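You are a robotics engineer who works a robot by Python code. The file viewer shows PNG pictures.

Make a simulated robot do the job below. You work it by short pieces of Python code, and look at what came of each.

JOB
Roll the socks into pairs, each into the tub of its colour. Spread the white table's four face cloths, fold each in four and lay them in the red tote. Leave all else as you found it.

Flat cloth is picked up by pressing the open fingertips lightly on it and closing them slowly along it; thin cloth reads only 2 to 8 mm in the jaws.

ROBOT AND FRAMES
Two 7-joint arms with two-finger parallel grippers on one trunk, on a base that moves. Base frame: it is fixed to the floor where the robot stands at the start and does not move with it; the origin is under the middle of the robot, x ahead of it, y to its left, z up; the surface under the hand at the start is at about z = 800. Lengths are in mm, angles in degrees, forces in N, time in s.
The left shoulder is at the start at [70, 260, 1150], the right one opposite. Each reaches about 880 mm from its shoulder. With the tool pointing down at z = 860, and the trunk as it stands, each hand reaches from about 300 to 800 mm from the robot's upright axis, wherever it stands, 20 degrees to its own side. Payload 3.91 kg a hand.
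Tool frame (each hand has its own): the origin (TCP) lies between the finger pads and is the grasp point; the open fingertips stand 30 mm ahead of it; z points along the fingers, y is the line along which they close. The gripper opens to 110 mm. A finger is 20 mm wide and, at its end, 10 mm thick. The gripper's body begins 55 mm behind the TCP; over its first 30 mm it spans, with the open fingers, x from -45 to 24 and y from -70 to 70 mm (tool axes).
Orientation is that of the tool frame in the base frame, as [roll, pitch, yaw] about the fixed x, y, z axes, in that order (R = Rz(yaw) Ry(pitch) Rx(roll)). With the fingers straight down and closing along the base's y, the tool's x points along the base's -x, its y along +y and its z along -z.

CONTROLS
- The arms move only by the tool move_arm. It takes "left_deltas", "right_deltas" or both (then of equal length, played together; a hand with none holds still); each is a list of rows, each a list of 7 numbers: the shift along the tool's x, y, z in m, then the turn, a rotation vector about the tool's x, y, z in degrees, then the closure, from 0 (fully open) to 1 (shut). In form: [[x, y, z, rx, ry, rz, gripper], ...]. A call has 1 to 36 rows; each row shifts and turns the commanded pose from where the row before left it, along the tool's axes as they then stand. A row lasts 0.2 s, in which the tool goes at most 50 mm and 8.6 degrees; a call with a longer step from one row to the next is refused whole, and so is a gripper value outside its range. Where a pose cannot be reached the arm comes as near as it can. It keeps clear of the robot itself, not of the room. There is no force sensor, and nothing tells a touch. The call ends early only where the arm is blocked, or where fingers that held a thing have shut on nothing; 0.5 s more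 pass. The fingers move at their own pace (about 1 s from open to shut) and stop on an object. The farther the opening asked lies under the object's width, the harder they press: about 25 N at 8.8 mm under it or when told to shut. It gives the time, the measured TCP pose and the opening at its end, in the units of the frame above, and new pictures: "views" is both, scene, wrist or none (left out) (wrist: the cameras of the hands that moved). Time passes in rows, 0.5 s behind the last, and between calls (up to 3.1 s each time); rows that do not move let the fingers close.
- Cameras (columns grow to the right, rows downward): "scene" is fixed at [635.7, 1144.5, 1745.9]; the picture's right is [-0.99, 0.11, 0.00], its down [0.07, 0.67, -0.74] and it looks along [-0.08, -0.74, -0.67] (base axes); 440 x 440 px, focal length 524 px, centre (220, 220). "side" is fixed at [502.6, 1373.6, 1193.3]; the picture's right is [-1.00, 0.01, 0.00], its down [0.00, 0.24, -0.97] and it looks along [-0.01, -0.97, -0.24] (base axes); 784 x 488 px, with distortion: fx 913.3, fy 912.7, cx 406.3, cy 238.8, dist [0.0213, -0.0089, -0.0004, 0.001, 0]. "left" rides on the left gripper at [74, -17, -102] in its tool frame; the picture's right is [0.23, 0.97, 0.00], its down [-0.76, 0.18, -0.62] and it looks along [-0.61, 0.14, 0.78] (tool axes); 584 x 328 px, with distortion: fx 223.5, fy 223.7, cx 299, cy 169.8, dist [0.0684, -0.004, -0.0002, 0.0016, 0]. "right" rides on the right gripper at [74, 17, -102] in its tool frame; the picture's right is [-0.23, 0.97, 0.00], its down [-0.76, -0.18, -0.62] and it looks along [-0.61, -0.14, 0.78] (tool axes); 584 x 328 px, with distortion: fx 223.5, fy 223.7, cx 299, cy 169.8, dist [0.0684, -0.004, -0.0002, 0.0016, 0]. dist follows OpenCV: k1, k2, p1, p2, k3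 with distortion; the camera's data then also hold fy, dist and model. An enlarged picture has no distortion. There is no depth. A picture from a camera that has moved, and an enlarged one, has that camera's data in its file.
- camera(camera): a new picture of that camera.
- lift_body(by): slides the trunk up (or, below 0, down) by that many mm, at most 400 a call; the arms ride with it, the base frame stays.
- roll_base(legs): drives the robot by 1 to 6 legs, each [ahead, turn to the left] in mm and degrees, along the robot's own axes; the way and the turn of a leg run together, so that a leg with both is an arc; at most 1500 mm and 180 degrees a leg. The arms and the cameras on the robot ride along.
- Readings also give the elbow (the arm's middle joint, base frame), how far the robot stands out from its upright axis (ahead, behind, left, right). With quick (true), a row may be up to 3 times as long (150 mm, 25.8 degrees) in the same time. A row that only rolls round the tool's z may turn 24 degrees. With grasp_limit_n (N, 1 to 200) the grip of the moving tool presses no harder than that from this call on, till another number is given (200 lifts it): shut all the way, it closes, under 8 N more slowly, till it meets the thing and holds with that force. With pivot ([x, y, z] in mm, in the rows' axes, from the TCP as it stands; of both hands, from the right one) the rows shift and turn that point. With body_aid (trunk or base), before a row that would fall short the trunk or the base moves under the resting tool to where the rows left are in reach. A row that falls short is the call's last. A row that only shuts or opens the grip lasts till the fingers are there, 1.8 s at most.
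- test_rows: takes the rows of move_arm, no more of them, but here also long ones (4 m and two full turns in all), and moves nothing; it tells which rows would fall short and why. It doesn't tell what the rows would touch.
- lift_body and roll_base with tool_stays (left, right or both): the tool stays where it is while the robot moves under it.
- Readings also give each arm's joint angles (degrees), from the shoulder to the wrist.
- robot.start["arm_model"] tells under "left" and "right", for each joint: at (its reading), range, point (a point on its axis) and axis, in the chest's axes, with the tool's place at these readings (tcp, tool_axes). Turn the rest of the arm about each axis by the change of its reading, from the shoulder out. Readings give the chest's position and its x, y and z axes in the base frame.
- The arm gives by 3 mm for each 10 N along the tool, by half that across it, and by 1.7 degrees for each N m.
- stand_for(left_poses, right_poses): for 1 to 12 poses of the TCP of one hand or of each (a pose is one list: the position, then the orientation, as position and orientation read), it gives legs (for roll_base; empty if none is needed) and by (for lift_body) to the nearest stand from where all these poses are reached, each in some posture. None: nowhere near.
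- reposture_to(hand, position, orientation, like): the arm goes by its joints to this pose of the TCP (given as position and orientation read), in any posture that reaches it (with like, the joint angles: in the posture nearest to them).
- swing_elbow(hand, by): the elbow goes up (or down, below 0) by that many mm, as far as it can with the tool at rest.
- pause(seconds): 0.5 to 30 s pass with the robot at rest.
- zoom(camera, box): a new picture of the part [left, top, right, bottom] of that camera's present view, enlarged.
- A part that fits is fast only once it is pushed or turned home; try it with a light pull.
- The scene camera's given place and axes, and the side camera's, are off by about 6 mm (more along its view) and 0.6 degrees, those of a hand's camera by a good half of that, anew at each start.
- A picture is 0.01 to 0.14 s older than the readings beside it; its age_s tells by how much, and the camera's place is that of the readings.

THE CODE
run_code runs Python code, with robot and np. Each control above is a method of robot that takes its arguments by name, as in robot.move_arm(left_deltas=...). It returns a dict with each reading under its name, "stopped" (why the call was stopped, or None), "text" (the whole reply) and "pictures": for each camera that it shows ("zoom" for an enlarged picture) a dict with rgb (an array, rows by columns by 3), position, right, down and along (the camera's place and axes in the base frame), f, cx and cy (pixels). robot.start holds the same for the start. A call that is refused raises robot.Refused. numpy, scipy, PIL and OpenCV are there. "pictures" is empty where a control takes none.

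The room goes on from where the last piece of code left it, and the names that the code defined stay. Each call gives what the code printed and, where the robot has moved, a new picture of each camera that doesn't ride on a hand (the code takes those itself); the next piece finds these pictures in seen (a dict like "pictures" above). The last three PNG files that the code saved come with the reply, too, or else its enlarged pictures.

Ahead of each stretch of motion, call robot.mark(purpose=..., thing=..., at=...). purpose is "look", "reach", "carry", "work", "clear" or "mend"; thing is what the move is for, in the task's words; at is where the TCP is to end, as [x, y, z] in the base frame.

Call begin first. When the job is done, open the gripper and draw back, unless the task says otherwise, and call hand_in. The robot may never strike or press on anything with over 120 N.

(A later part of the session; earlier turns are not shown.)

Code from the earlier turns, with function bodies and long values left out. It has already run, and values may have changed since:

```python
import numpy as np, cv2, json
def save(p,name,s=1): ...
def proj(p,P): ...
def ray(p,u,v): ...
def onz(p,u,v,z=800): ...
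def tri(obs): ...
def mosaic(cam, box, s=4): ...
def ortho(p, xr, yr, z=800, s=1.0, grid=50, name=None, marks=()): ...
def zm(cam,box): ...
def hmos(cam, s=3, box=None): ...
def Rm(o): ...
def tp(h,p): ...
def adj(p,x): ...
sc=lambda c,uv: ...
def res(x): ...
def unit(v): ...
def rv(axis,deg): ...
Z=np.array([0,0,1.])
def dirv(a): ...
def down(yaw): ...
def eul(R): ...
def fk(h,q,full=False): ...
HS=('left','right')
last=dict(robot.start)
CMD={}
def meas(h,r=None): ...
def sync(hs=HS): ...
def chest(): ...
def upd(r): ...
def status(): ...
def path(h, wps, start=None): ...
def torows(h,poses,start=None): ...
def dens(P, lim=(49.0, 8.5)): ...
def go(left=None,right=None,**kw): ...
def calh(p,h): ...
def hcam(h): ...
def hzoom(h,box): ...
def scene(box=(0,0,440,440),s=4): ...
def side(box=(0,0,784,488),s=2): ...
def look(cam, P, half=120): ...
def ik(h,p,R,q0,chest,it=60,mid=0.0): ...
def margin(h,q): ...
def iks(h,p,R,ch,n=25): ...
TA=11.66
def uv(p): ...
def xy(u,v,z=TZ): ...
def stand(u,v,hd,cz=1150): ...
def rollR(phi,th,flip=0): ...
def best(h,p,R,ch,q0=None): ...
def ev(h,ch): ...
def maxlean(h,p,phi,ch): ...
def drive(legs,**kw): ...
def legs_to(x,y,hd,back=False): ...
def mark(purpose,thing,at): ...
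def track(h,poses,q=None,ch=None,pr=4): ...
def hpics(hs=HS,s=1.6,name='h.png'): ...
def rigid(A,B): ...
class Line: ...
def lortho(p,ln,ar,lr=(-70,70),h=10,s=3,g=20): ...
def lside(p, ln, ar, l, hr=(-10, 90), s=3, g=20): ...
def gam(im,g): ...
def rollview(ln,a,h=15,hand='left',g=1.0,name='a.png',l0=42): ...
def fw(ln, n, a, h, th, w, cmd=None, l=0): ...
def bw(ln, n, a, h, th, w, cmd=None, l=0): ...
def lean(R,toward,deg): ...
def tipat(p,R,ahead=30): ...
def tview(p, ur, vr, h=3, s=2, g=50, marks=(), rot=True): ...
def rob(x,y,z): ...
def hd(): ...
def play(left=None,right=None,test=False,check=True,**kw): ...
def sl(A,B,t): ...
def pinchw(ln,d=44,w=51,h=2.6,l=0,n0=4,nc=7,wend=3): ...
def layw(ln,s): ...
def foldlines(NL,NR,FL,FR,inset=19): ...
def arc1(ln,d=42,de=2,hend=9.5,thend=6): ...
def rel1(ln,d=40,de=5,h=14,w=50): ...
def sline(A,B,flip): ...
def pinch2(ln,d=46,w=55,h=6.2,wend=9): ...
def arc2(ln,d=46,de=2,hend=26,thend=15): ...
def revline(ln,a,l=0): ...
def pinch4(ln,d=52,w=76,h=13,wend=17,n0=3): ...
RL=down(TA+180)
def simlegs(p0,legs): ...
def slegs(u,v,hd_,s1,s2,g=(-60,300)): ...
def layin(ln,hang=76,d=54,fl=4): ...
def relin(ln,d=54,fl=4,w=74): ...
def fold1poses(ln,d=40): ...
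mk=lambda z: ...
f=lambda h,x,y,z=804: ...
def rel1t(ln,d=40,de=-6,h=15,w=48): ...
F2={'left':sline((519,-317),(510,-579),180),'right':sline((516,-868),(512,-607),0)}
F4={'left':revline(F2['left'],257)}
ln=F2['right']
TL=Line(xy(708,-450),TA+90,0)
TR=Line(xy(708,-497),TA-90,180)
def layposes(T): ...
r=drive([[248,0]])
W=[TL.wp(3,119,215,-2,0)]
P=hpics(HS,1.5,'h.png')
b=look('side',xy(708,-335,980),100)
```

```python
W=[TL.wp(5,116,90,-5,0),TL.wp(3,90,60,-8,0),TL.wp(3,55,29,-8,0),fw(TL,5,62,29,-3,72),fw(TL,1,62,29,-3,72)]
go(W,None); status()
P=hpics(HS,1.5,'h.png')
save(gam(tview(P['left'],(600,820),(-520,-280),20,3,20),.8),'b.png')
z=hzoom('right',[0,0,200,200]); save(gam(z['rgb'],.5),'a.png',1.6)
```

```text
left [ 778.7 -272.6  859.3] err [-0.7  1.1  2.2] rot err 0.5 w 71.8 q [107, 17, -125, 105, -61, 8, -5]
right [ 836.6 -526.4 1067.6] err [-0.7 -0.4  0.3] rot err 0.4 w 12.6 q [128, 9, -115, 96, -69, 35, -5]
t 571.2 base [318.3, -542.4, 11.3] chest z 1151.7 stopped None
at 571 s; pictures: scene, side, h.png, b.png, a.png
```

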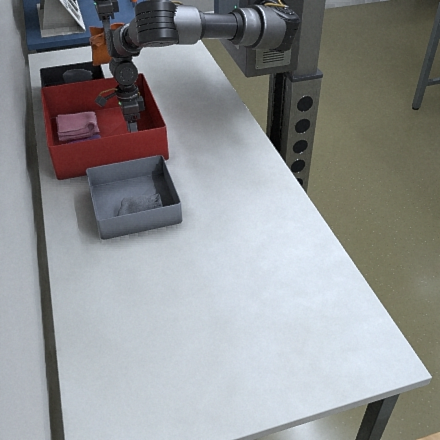

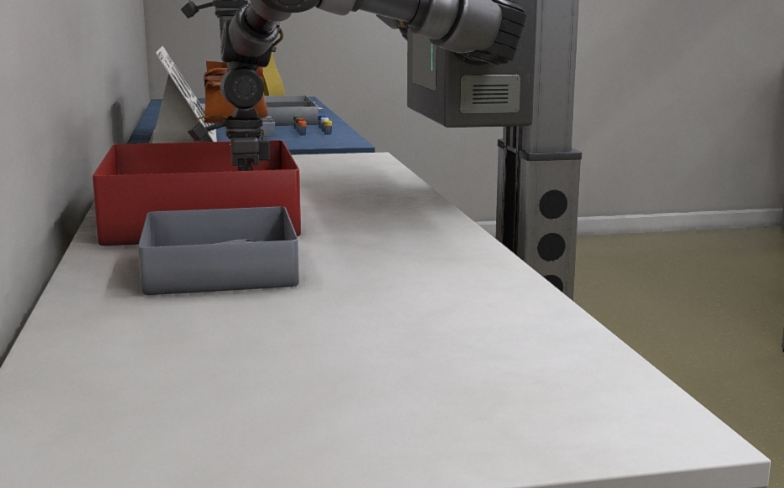

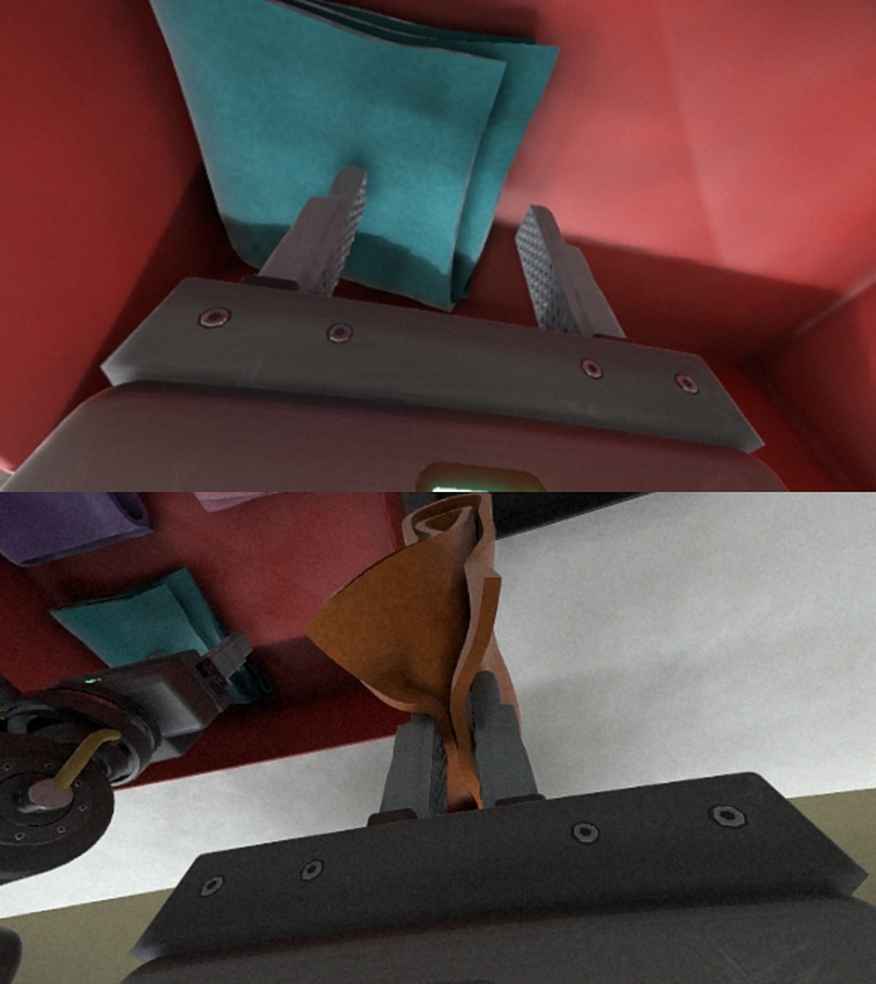

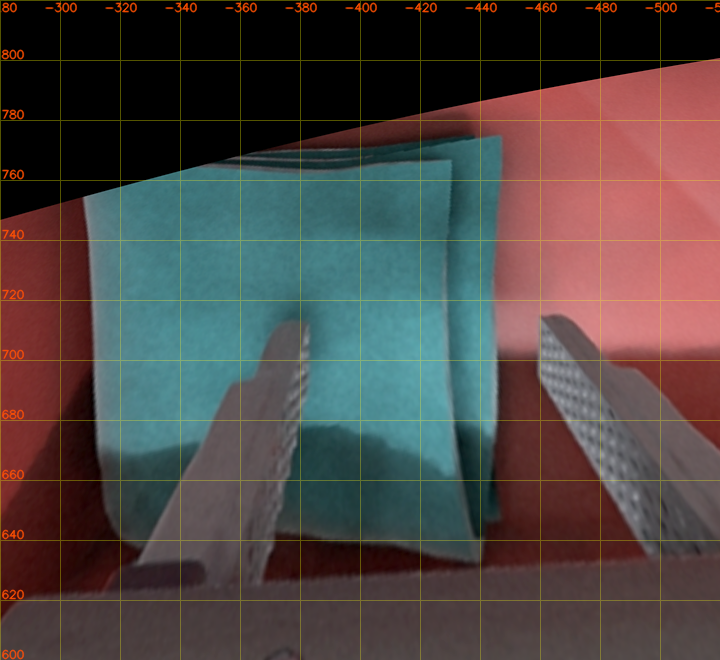

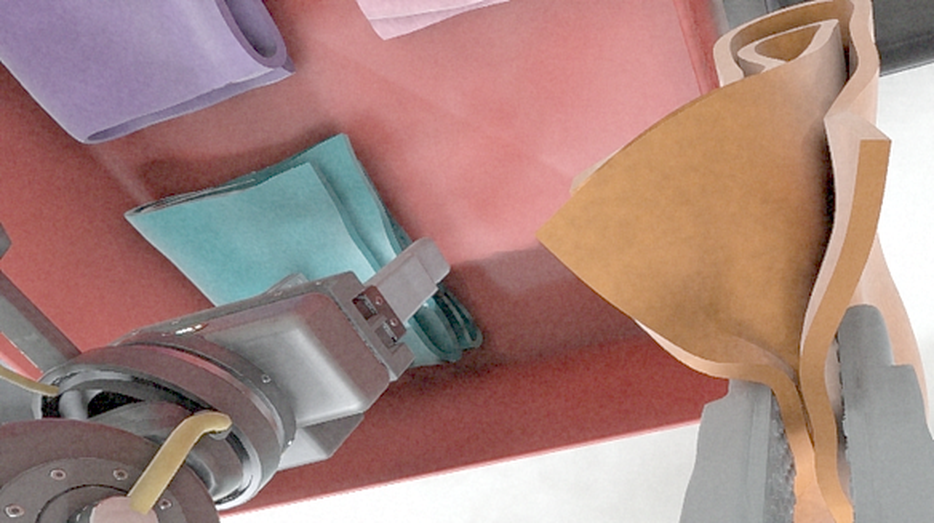

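```python
p,R,w=CMD['left']
L=[(4,p+135*Z,None,76),(9,tipat(xy(600,-330,1010),RL),RL,110)]
Wr=[(2,None,None,0),TR.wp(4,119,222,-2,0),TR.wp(6,118,94,-5,0),TR.wp(3,92,62,-8,0),TR.wp(3,56,32,-6,0)]
mark('carry','folded orange face cloth',Wr[-1][1])
go(L,Wr); status()
P=hpics(HS,1.5,'h.png')
a=look('scene',xy(708,-560,830),90); save(gam(a['rgb'],.8),'b.png',1.8)
```

```text
left [ 653.6 -200.8 1042.2] err [-0.7  1.1  2.2] rot err 0.6 w 109.5 q [135, 40, -117, 134, -70, 26, 0]
right [ 804.8 -397.2  861.4] err [ 0.3 -1.8 -0.4] rot err 0.7 w 12.6 q [104, -16, -120, 75, -67, 21, 1]
t 575.3 base [318.3, -542.4, 11.3] chest z 1152.1 stopped None
at 575 s; pictures: scene, side, h.png, b.png
```

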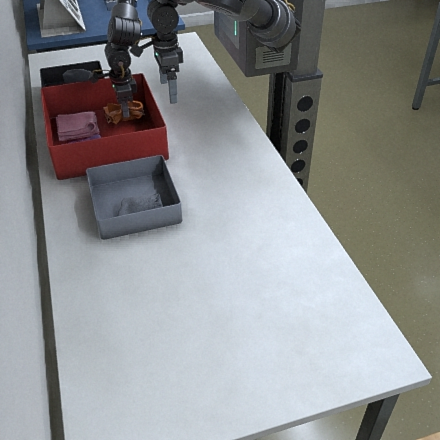

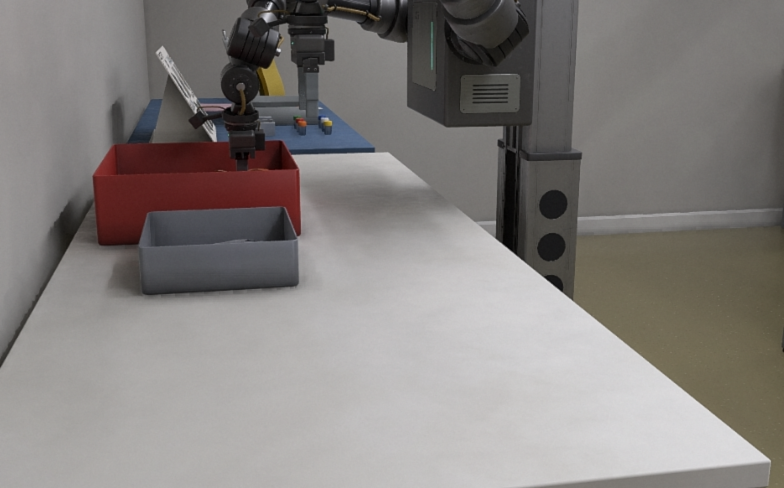

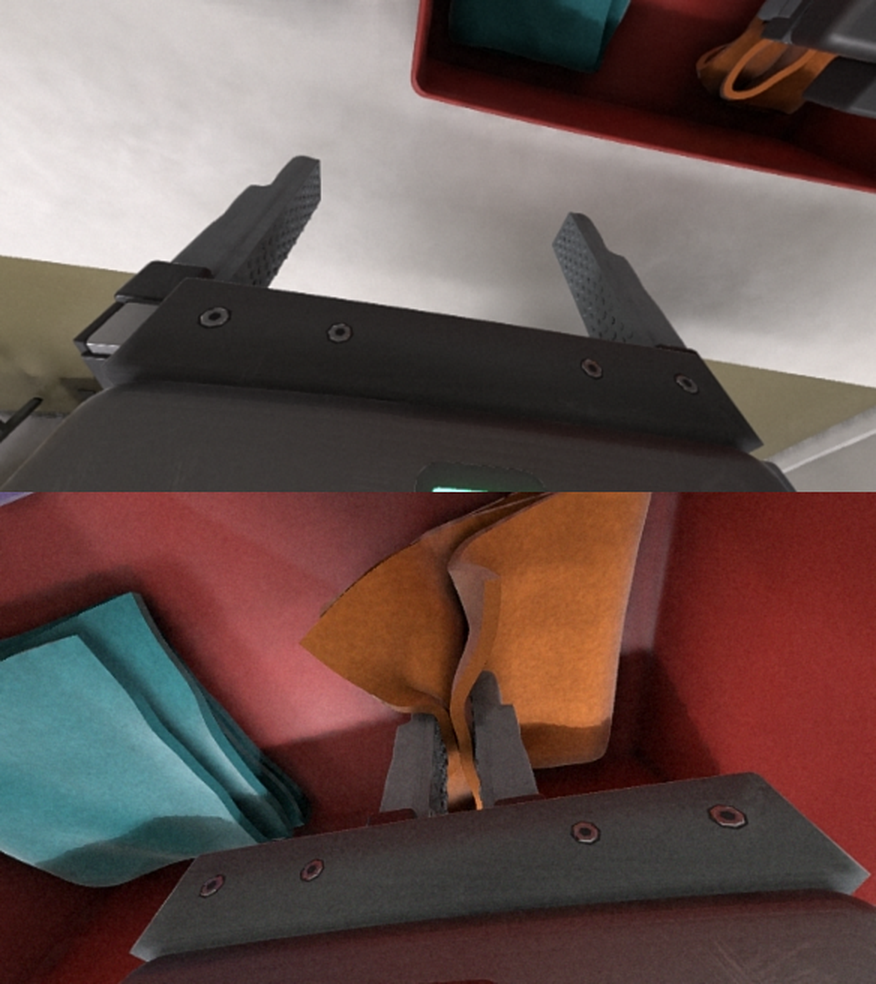

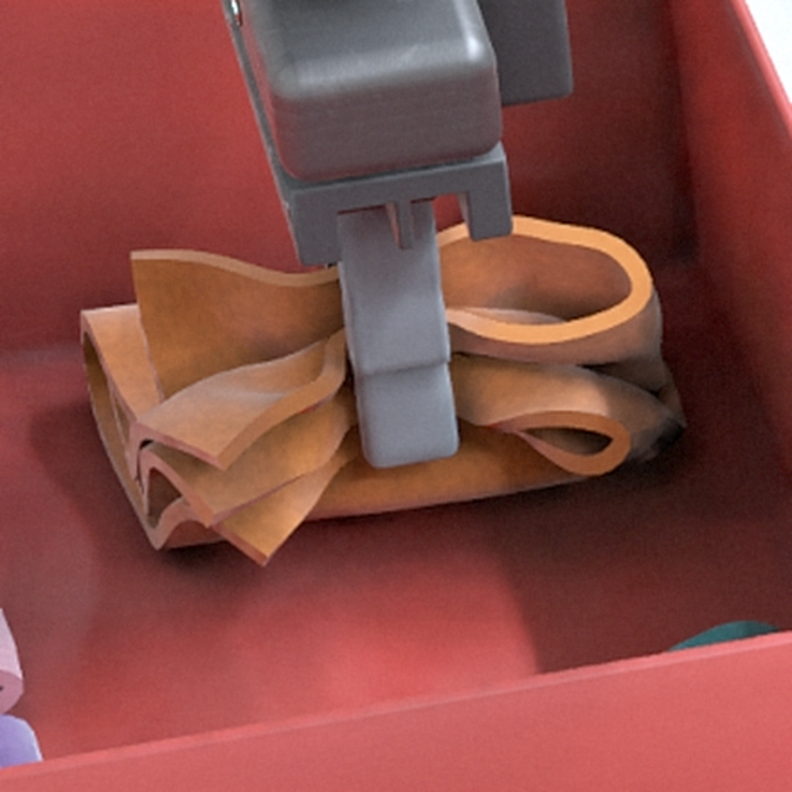

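```python
W=[fw(TR,5,66,31,-2,72),fw(TR,1,66,31,-2,72)]
go(None,W); status()
a=look('scene',xy(708,-550,820),90); save(gam(a['rgb'],.8),'b.png',1.8)
P=hpics(['right'],1.5,'h.png')
```

```text
left [ 653.4 -200.7 1042.2] err [-0.9  1.2  2.2] rot err 0.6 w 109.5 q [135, 40, -117, 134, -70, 26, 0]
right [ 799.6 -373.9  858.8] err [-0.1 -1.9 -0.9] rot err 0.4 w 71.8 q [102, -16, -118, 74, -64, 20, 1]
t 576.8 base [318.3, -542.4, 11.3] chest z 1152.1 stopped None
at 577 s; pictures: scene, side, b.png, h.png
```

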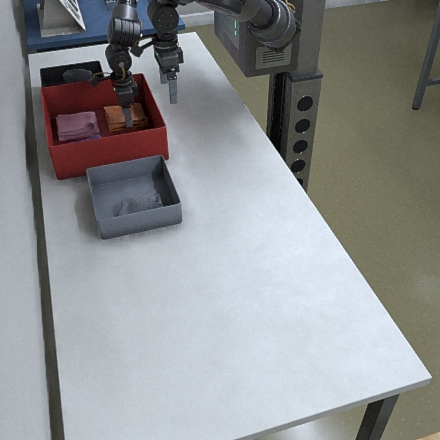

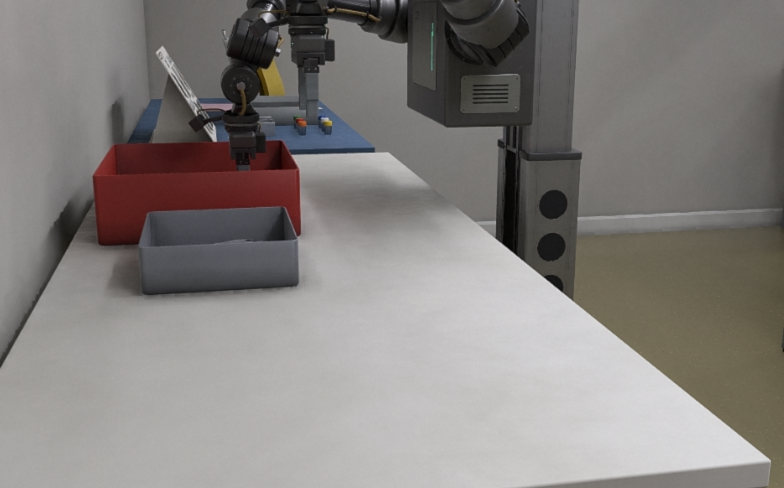

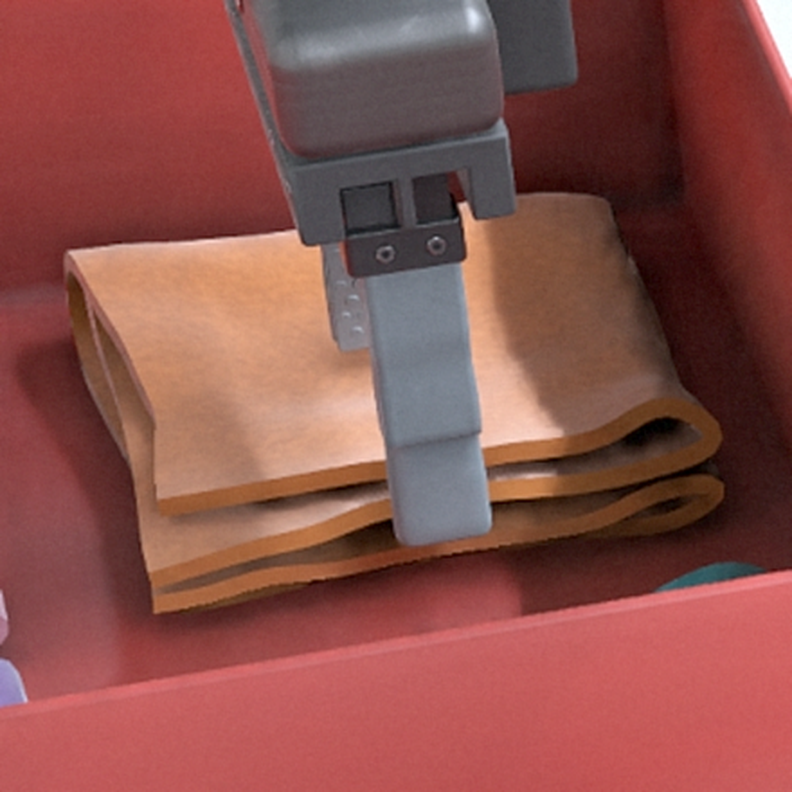

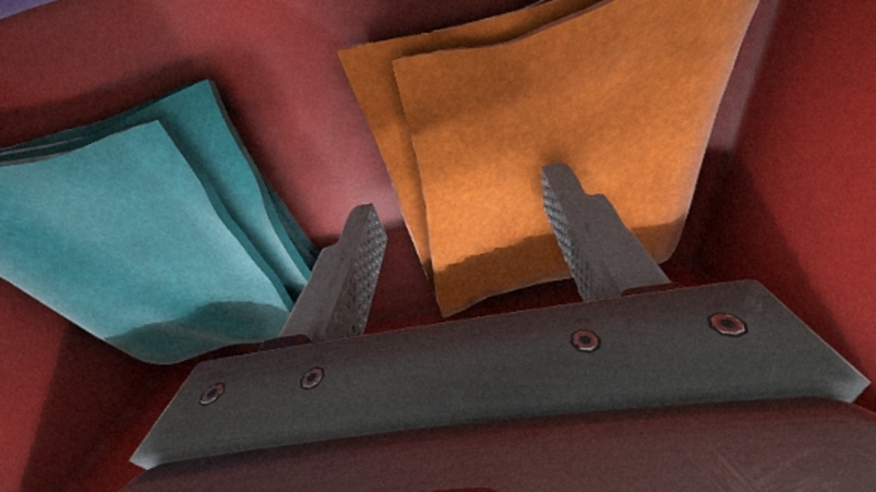

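```python
p,R,w=CMD['right']
W=[(4,p+125*Z,None,76),(4,tipat(xy(745,-560,1040),RL),RL,110)]
mark('clear','folded orange face cloth',W[-1][1])
go(None,W); status()
P=hpics(['right'],1.7,'h.png')
a=look('scene',xy(790,-520,830),170); save(gam(a['rgb'],.8),'b.png',2)
z=hzoom('right',[80,0,400,180]); save(gam(z['rgb'],.6),'a.png',1.8)
```

```text
left [ 653.3 -200.4 1042. ] err [-1.   1.5  2. ] rot err 0.6 w 109.5 q [135, 40, -117, 134, -70, 26, 0]
right [ 842.1 -397.9 1070.2] err [-0.7 -0.   0.2] rot err 0.4 w 109.9 q [125, -12, -117, 68, -72, 44, -11]
t 578.8 base [318.3, -542.4, 11.3] chest z 1152.3 stopped None
at 579 s; pictures: scene, side, h.png, b.png, a.png
```

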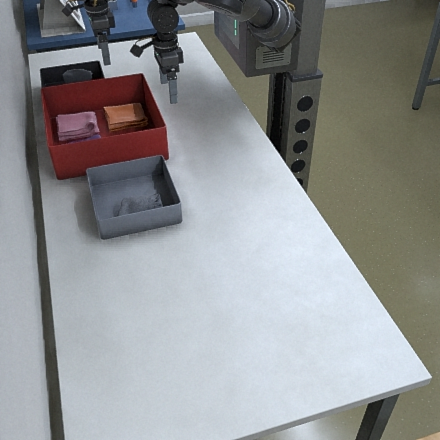

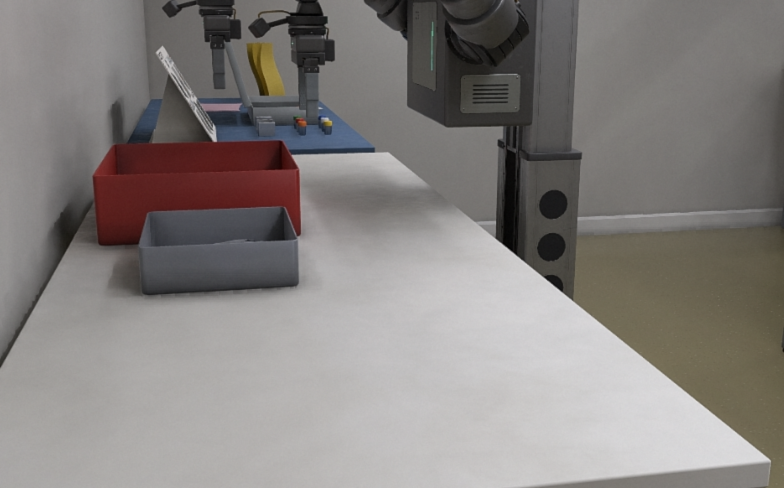

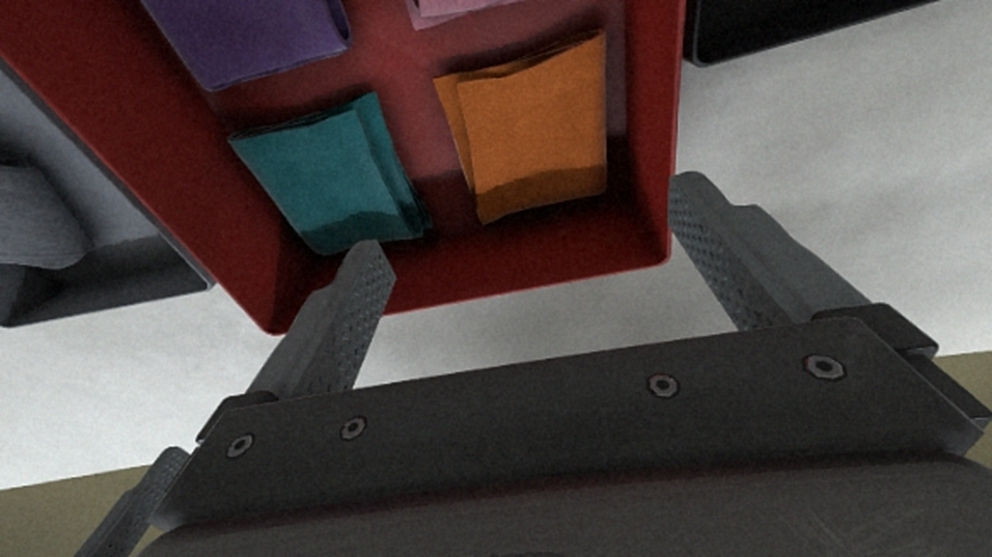

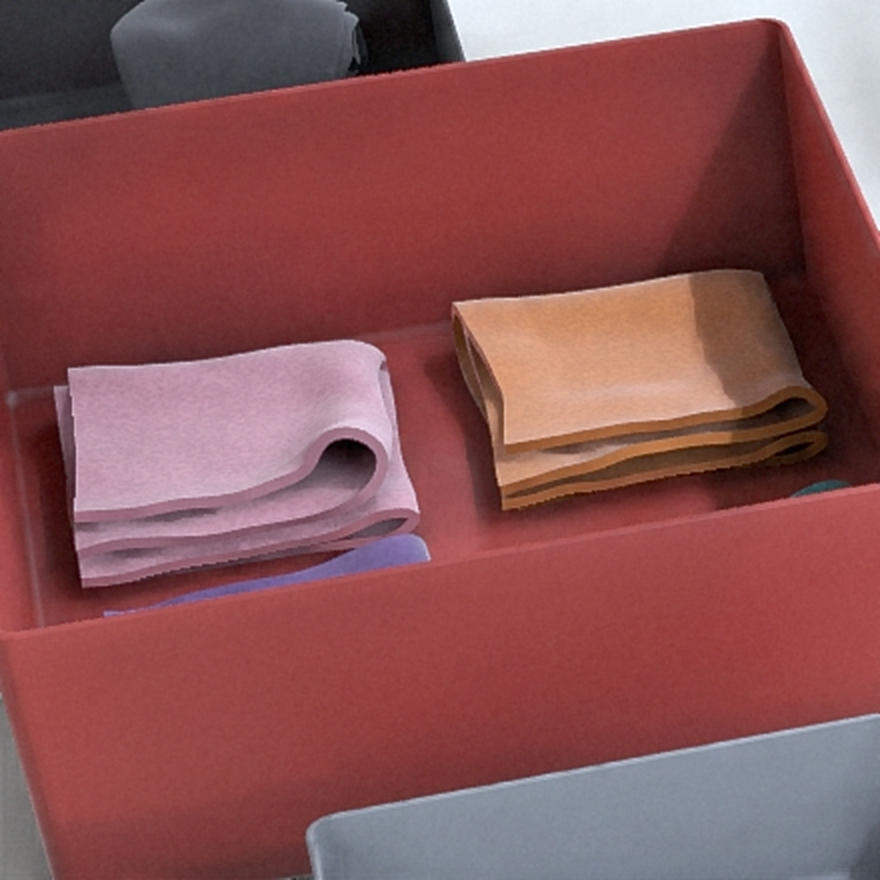

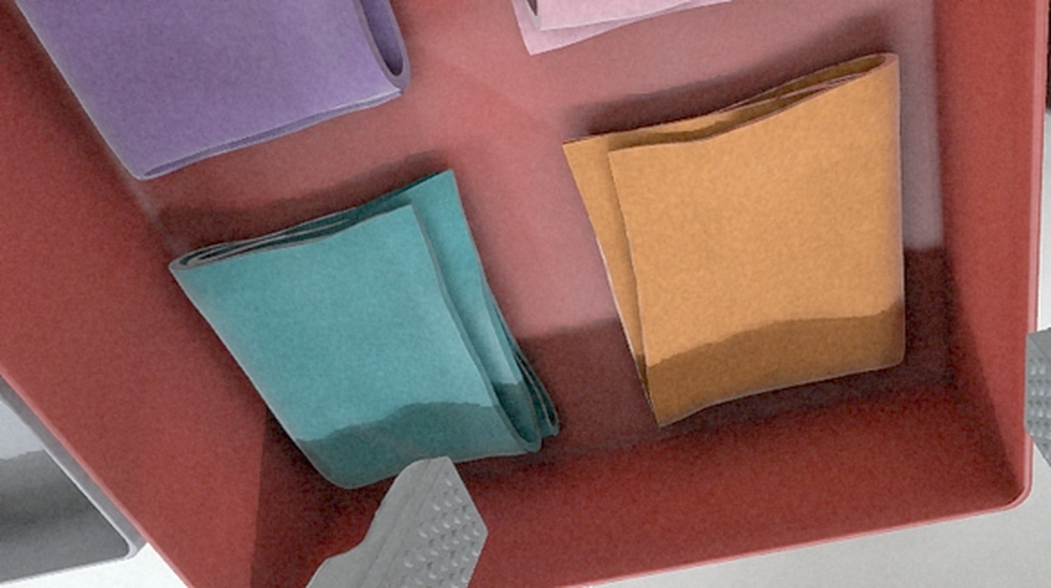

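```python
z=hzoom('right',[175,40,275,140]); save(gam(z['rgb'],.45),'a.png',1.7)
g=look('scene',xy(760,-120,830),120); k=look('scene',xy(850,-800,830),130)
save(np.hstack([gam(g['rgb'],.7),gam(k['rgb'],.55)]),'b.png',1.3)
s0=robot.start['pictures']['scene']['rgb']; s1=robot.camera(camera='scene')['pictures']['scene']['rgb']
save(np.hstack([s0[:300,:330],s1[:300,:330]]),'c.png',2)
```

```text
at 579 s; pictures: a.png, b.png, c.png
```

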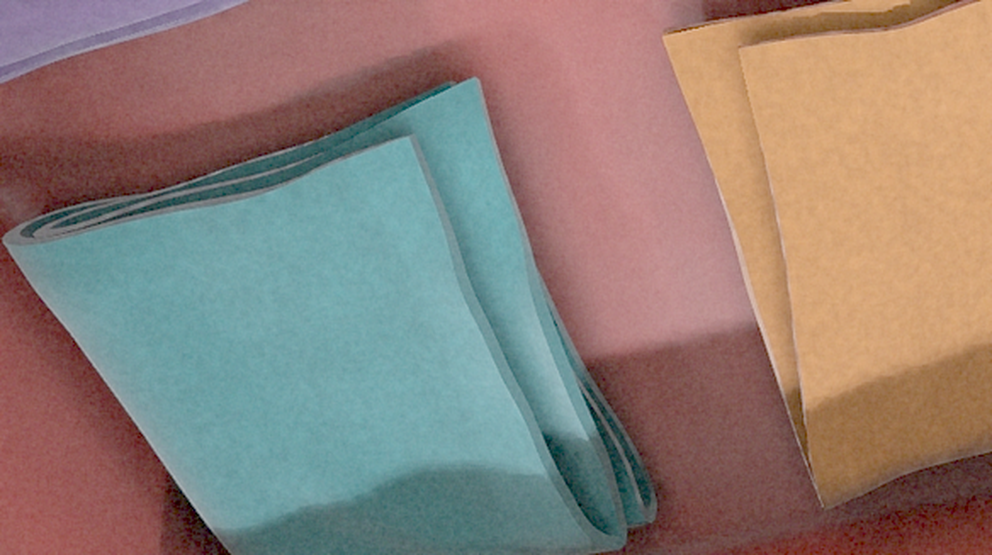

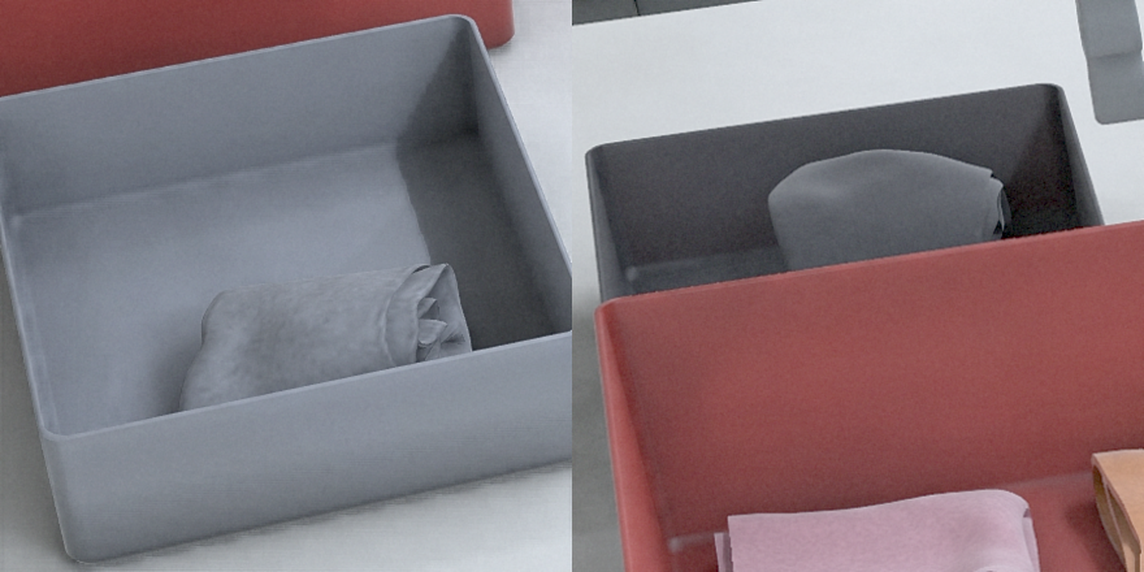

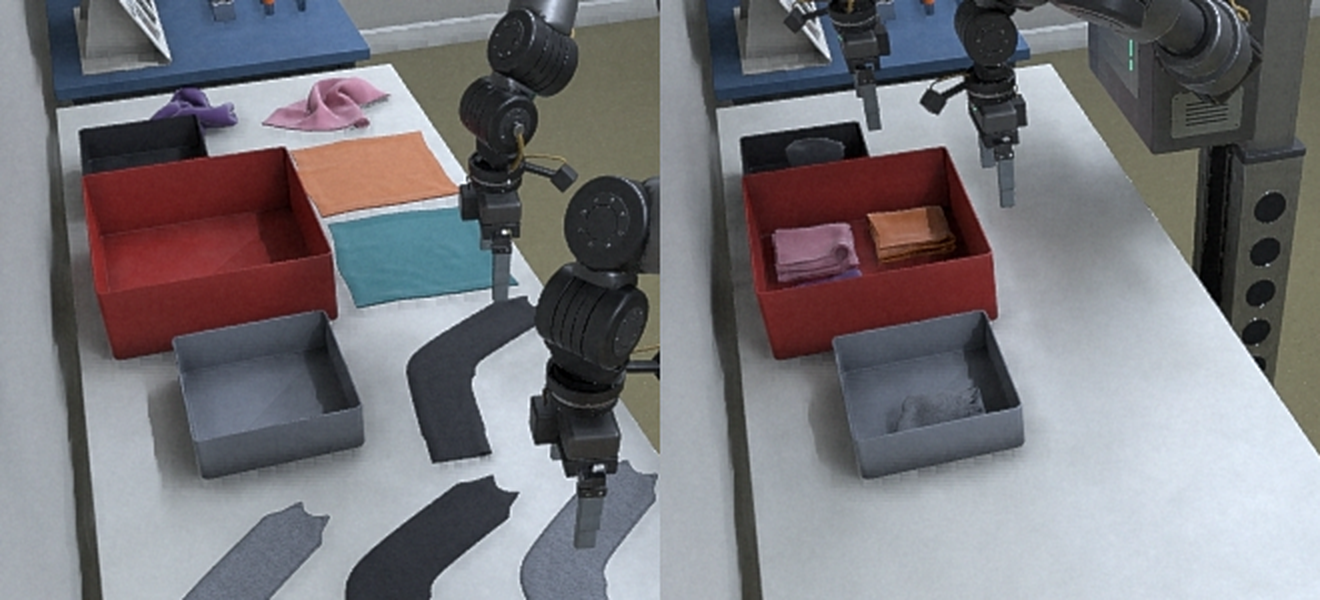

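```python
for h in (812,816,820,825,830): print(h,'top',uv(onz(z,412/1.7,137/1.7,h)).round(0),'third',uv(onz(z,474/1.7,80/1.7,h)).round(0))
W=[(7,tipat(xy(610,-800,1010),RL),RL,110)]
mark('clear','hands clear of the tote',W[-1][1])
go(None,W); status()
P=hpics(HS,1.4,'h.png')
```

```text
812 top [ 764. -427.] third [ 772. -449.]
816 top [ 764. -429.] third [ 773. -450.]
820 top [ 765. -430.] third [ 773. -451.]
825 top [ 766. -432.] third [ 774. -453.]
830 top [ 766. -434.] third [ 775. -455.]
left [ 653.5 -200.  1041.7] err [-0.8  1.9  1.7] rot err 0.6 w 109.5 q [135, 40, -117, 134, -70, 26, 0]
right [ 757.9 -660.2 1040.6] err [-1.2  0.   0.6] rot err 0.5 w 109.9 q [131, 31, -112, 130, -68, 26, 7]
t 581.3 base [318.3, -542.4, 11.3] chest z 1152.6 stopped None
at 581 s; pictures: scene, side, h.png
```

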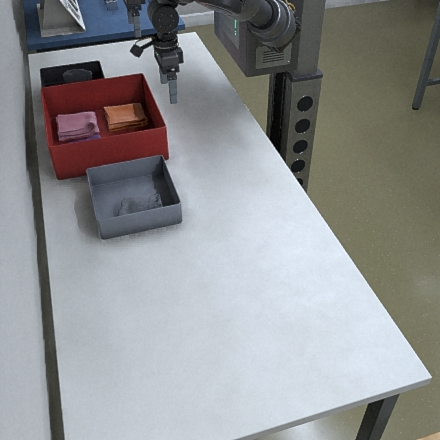

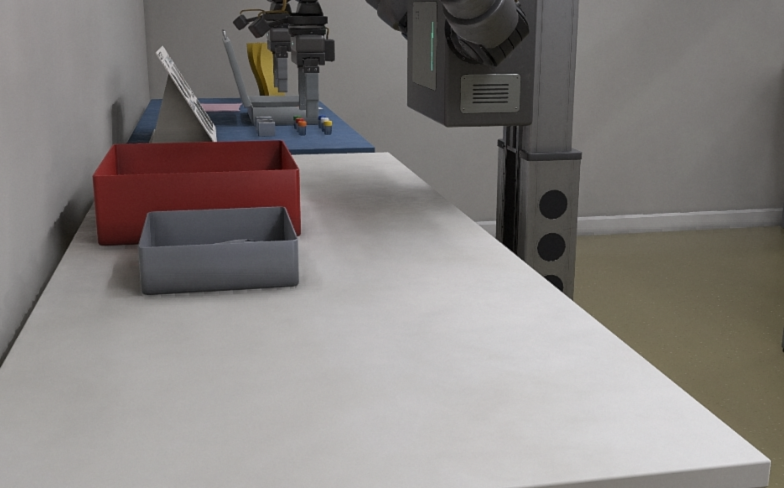

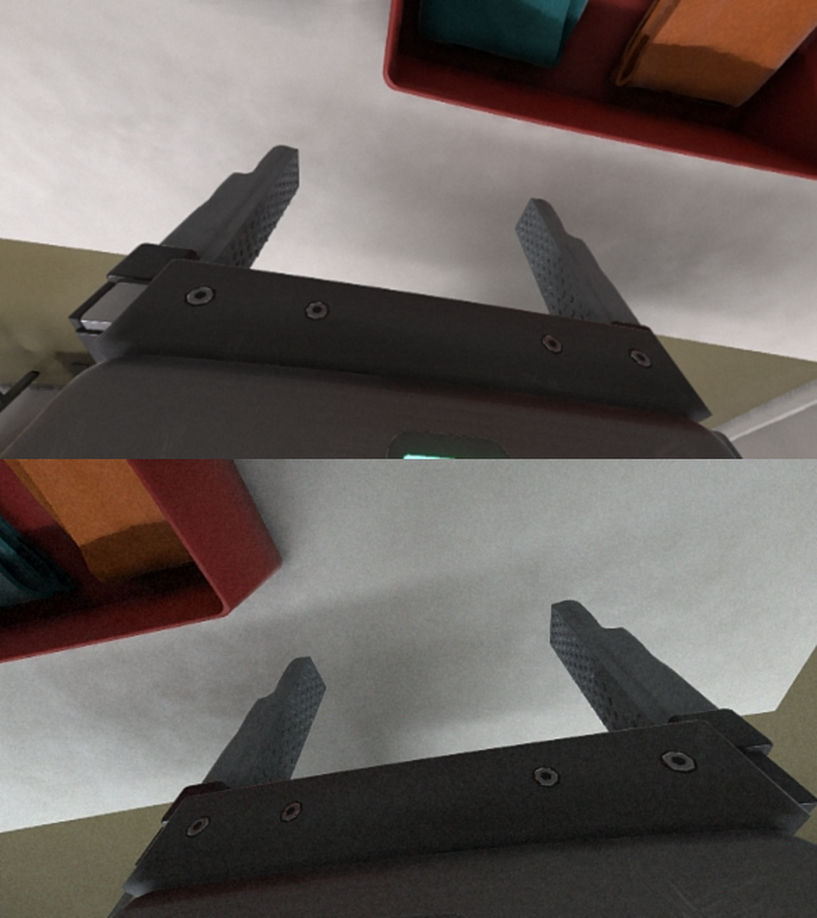

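Request:
hand_in()

```text
Handed in.
```

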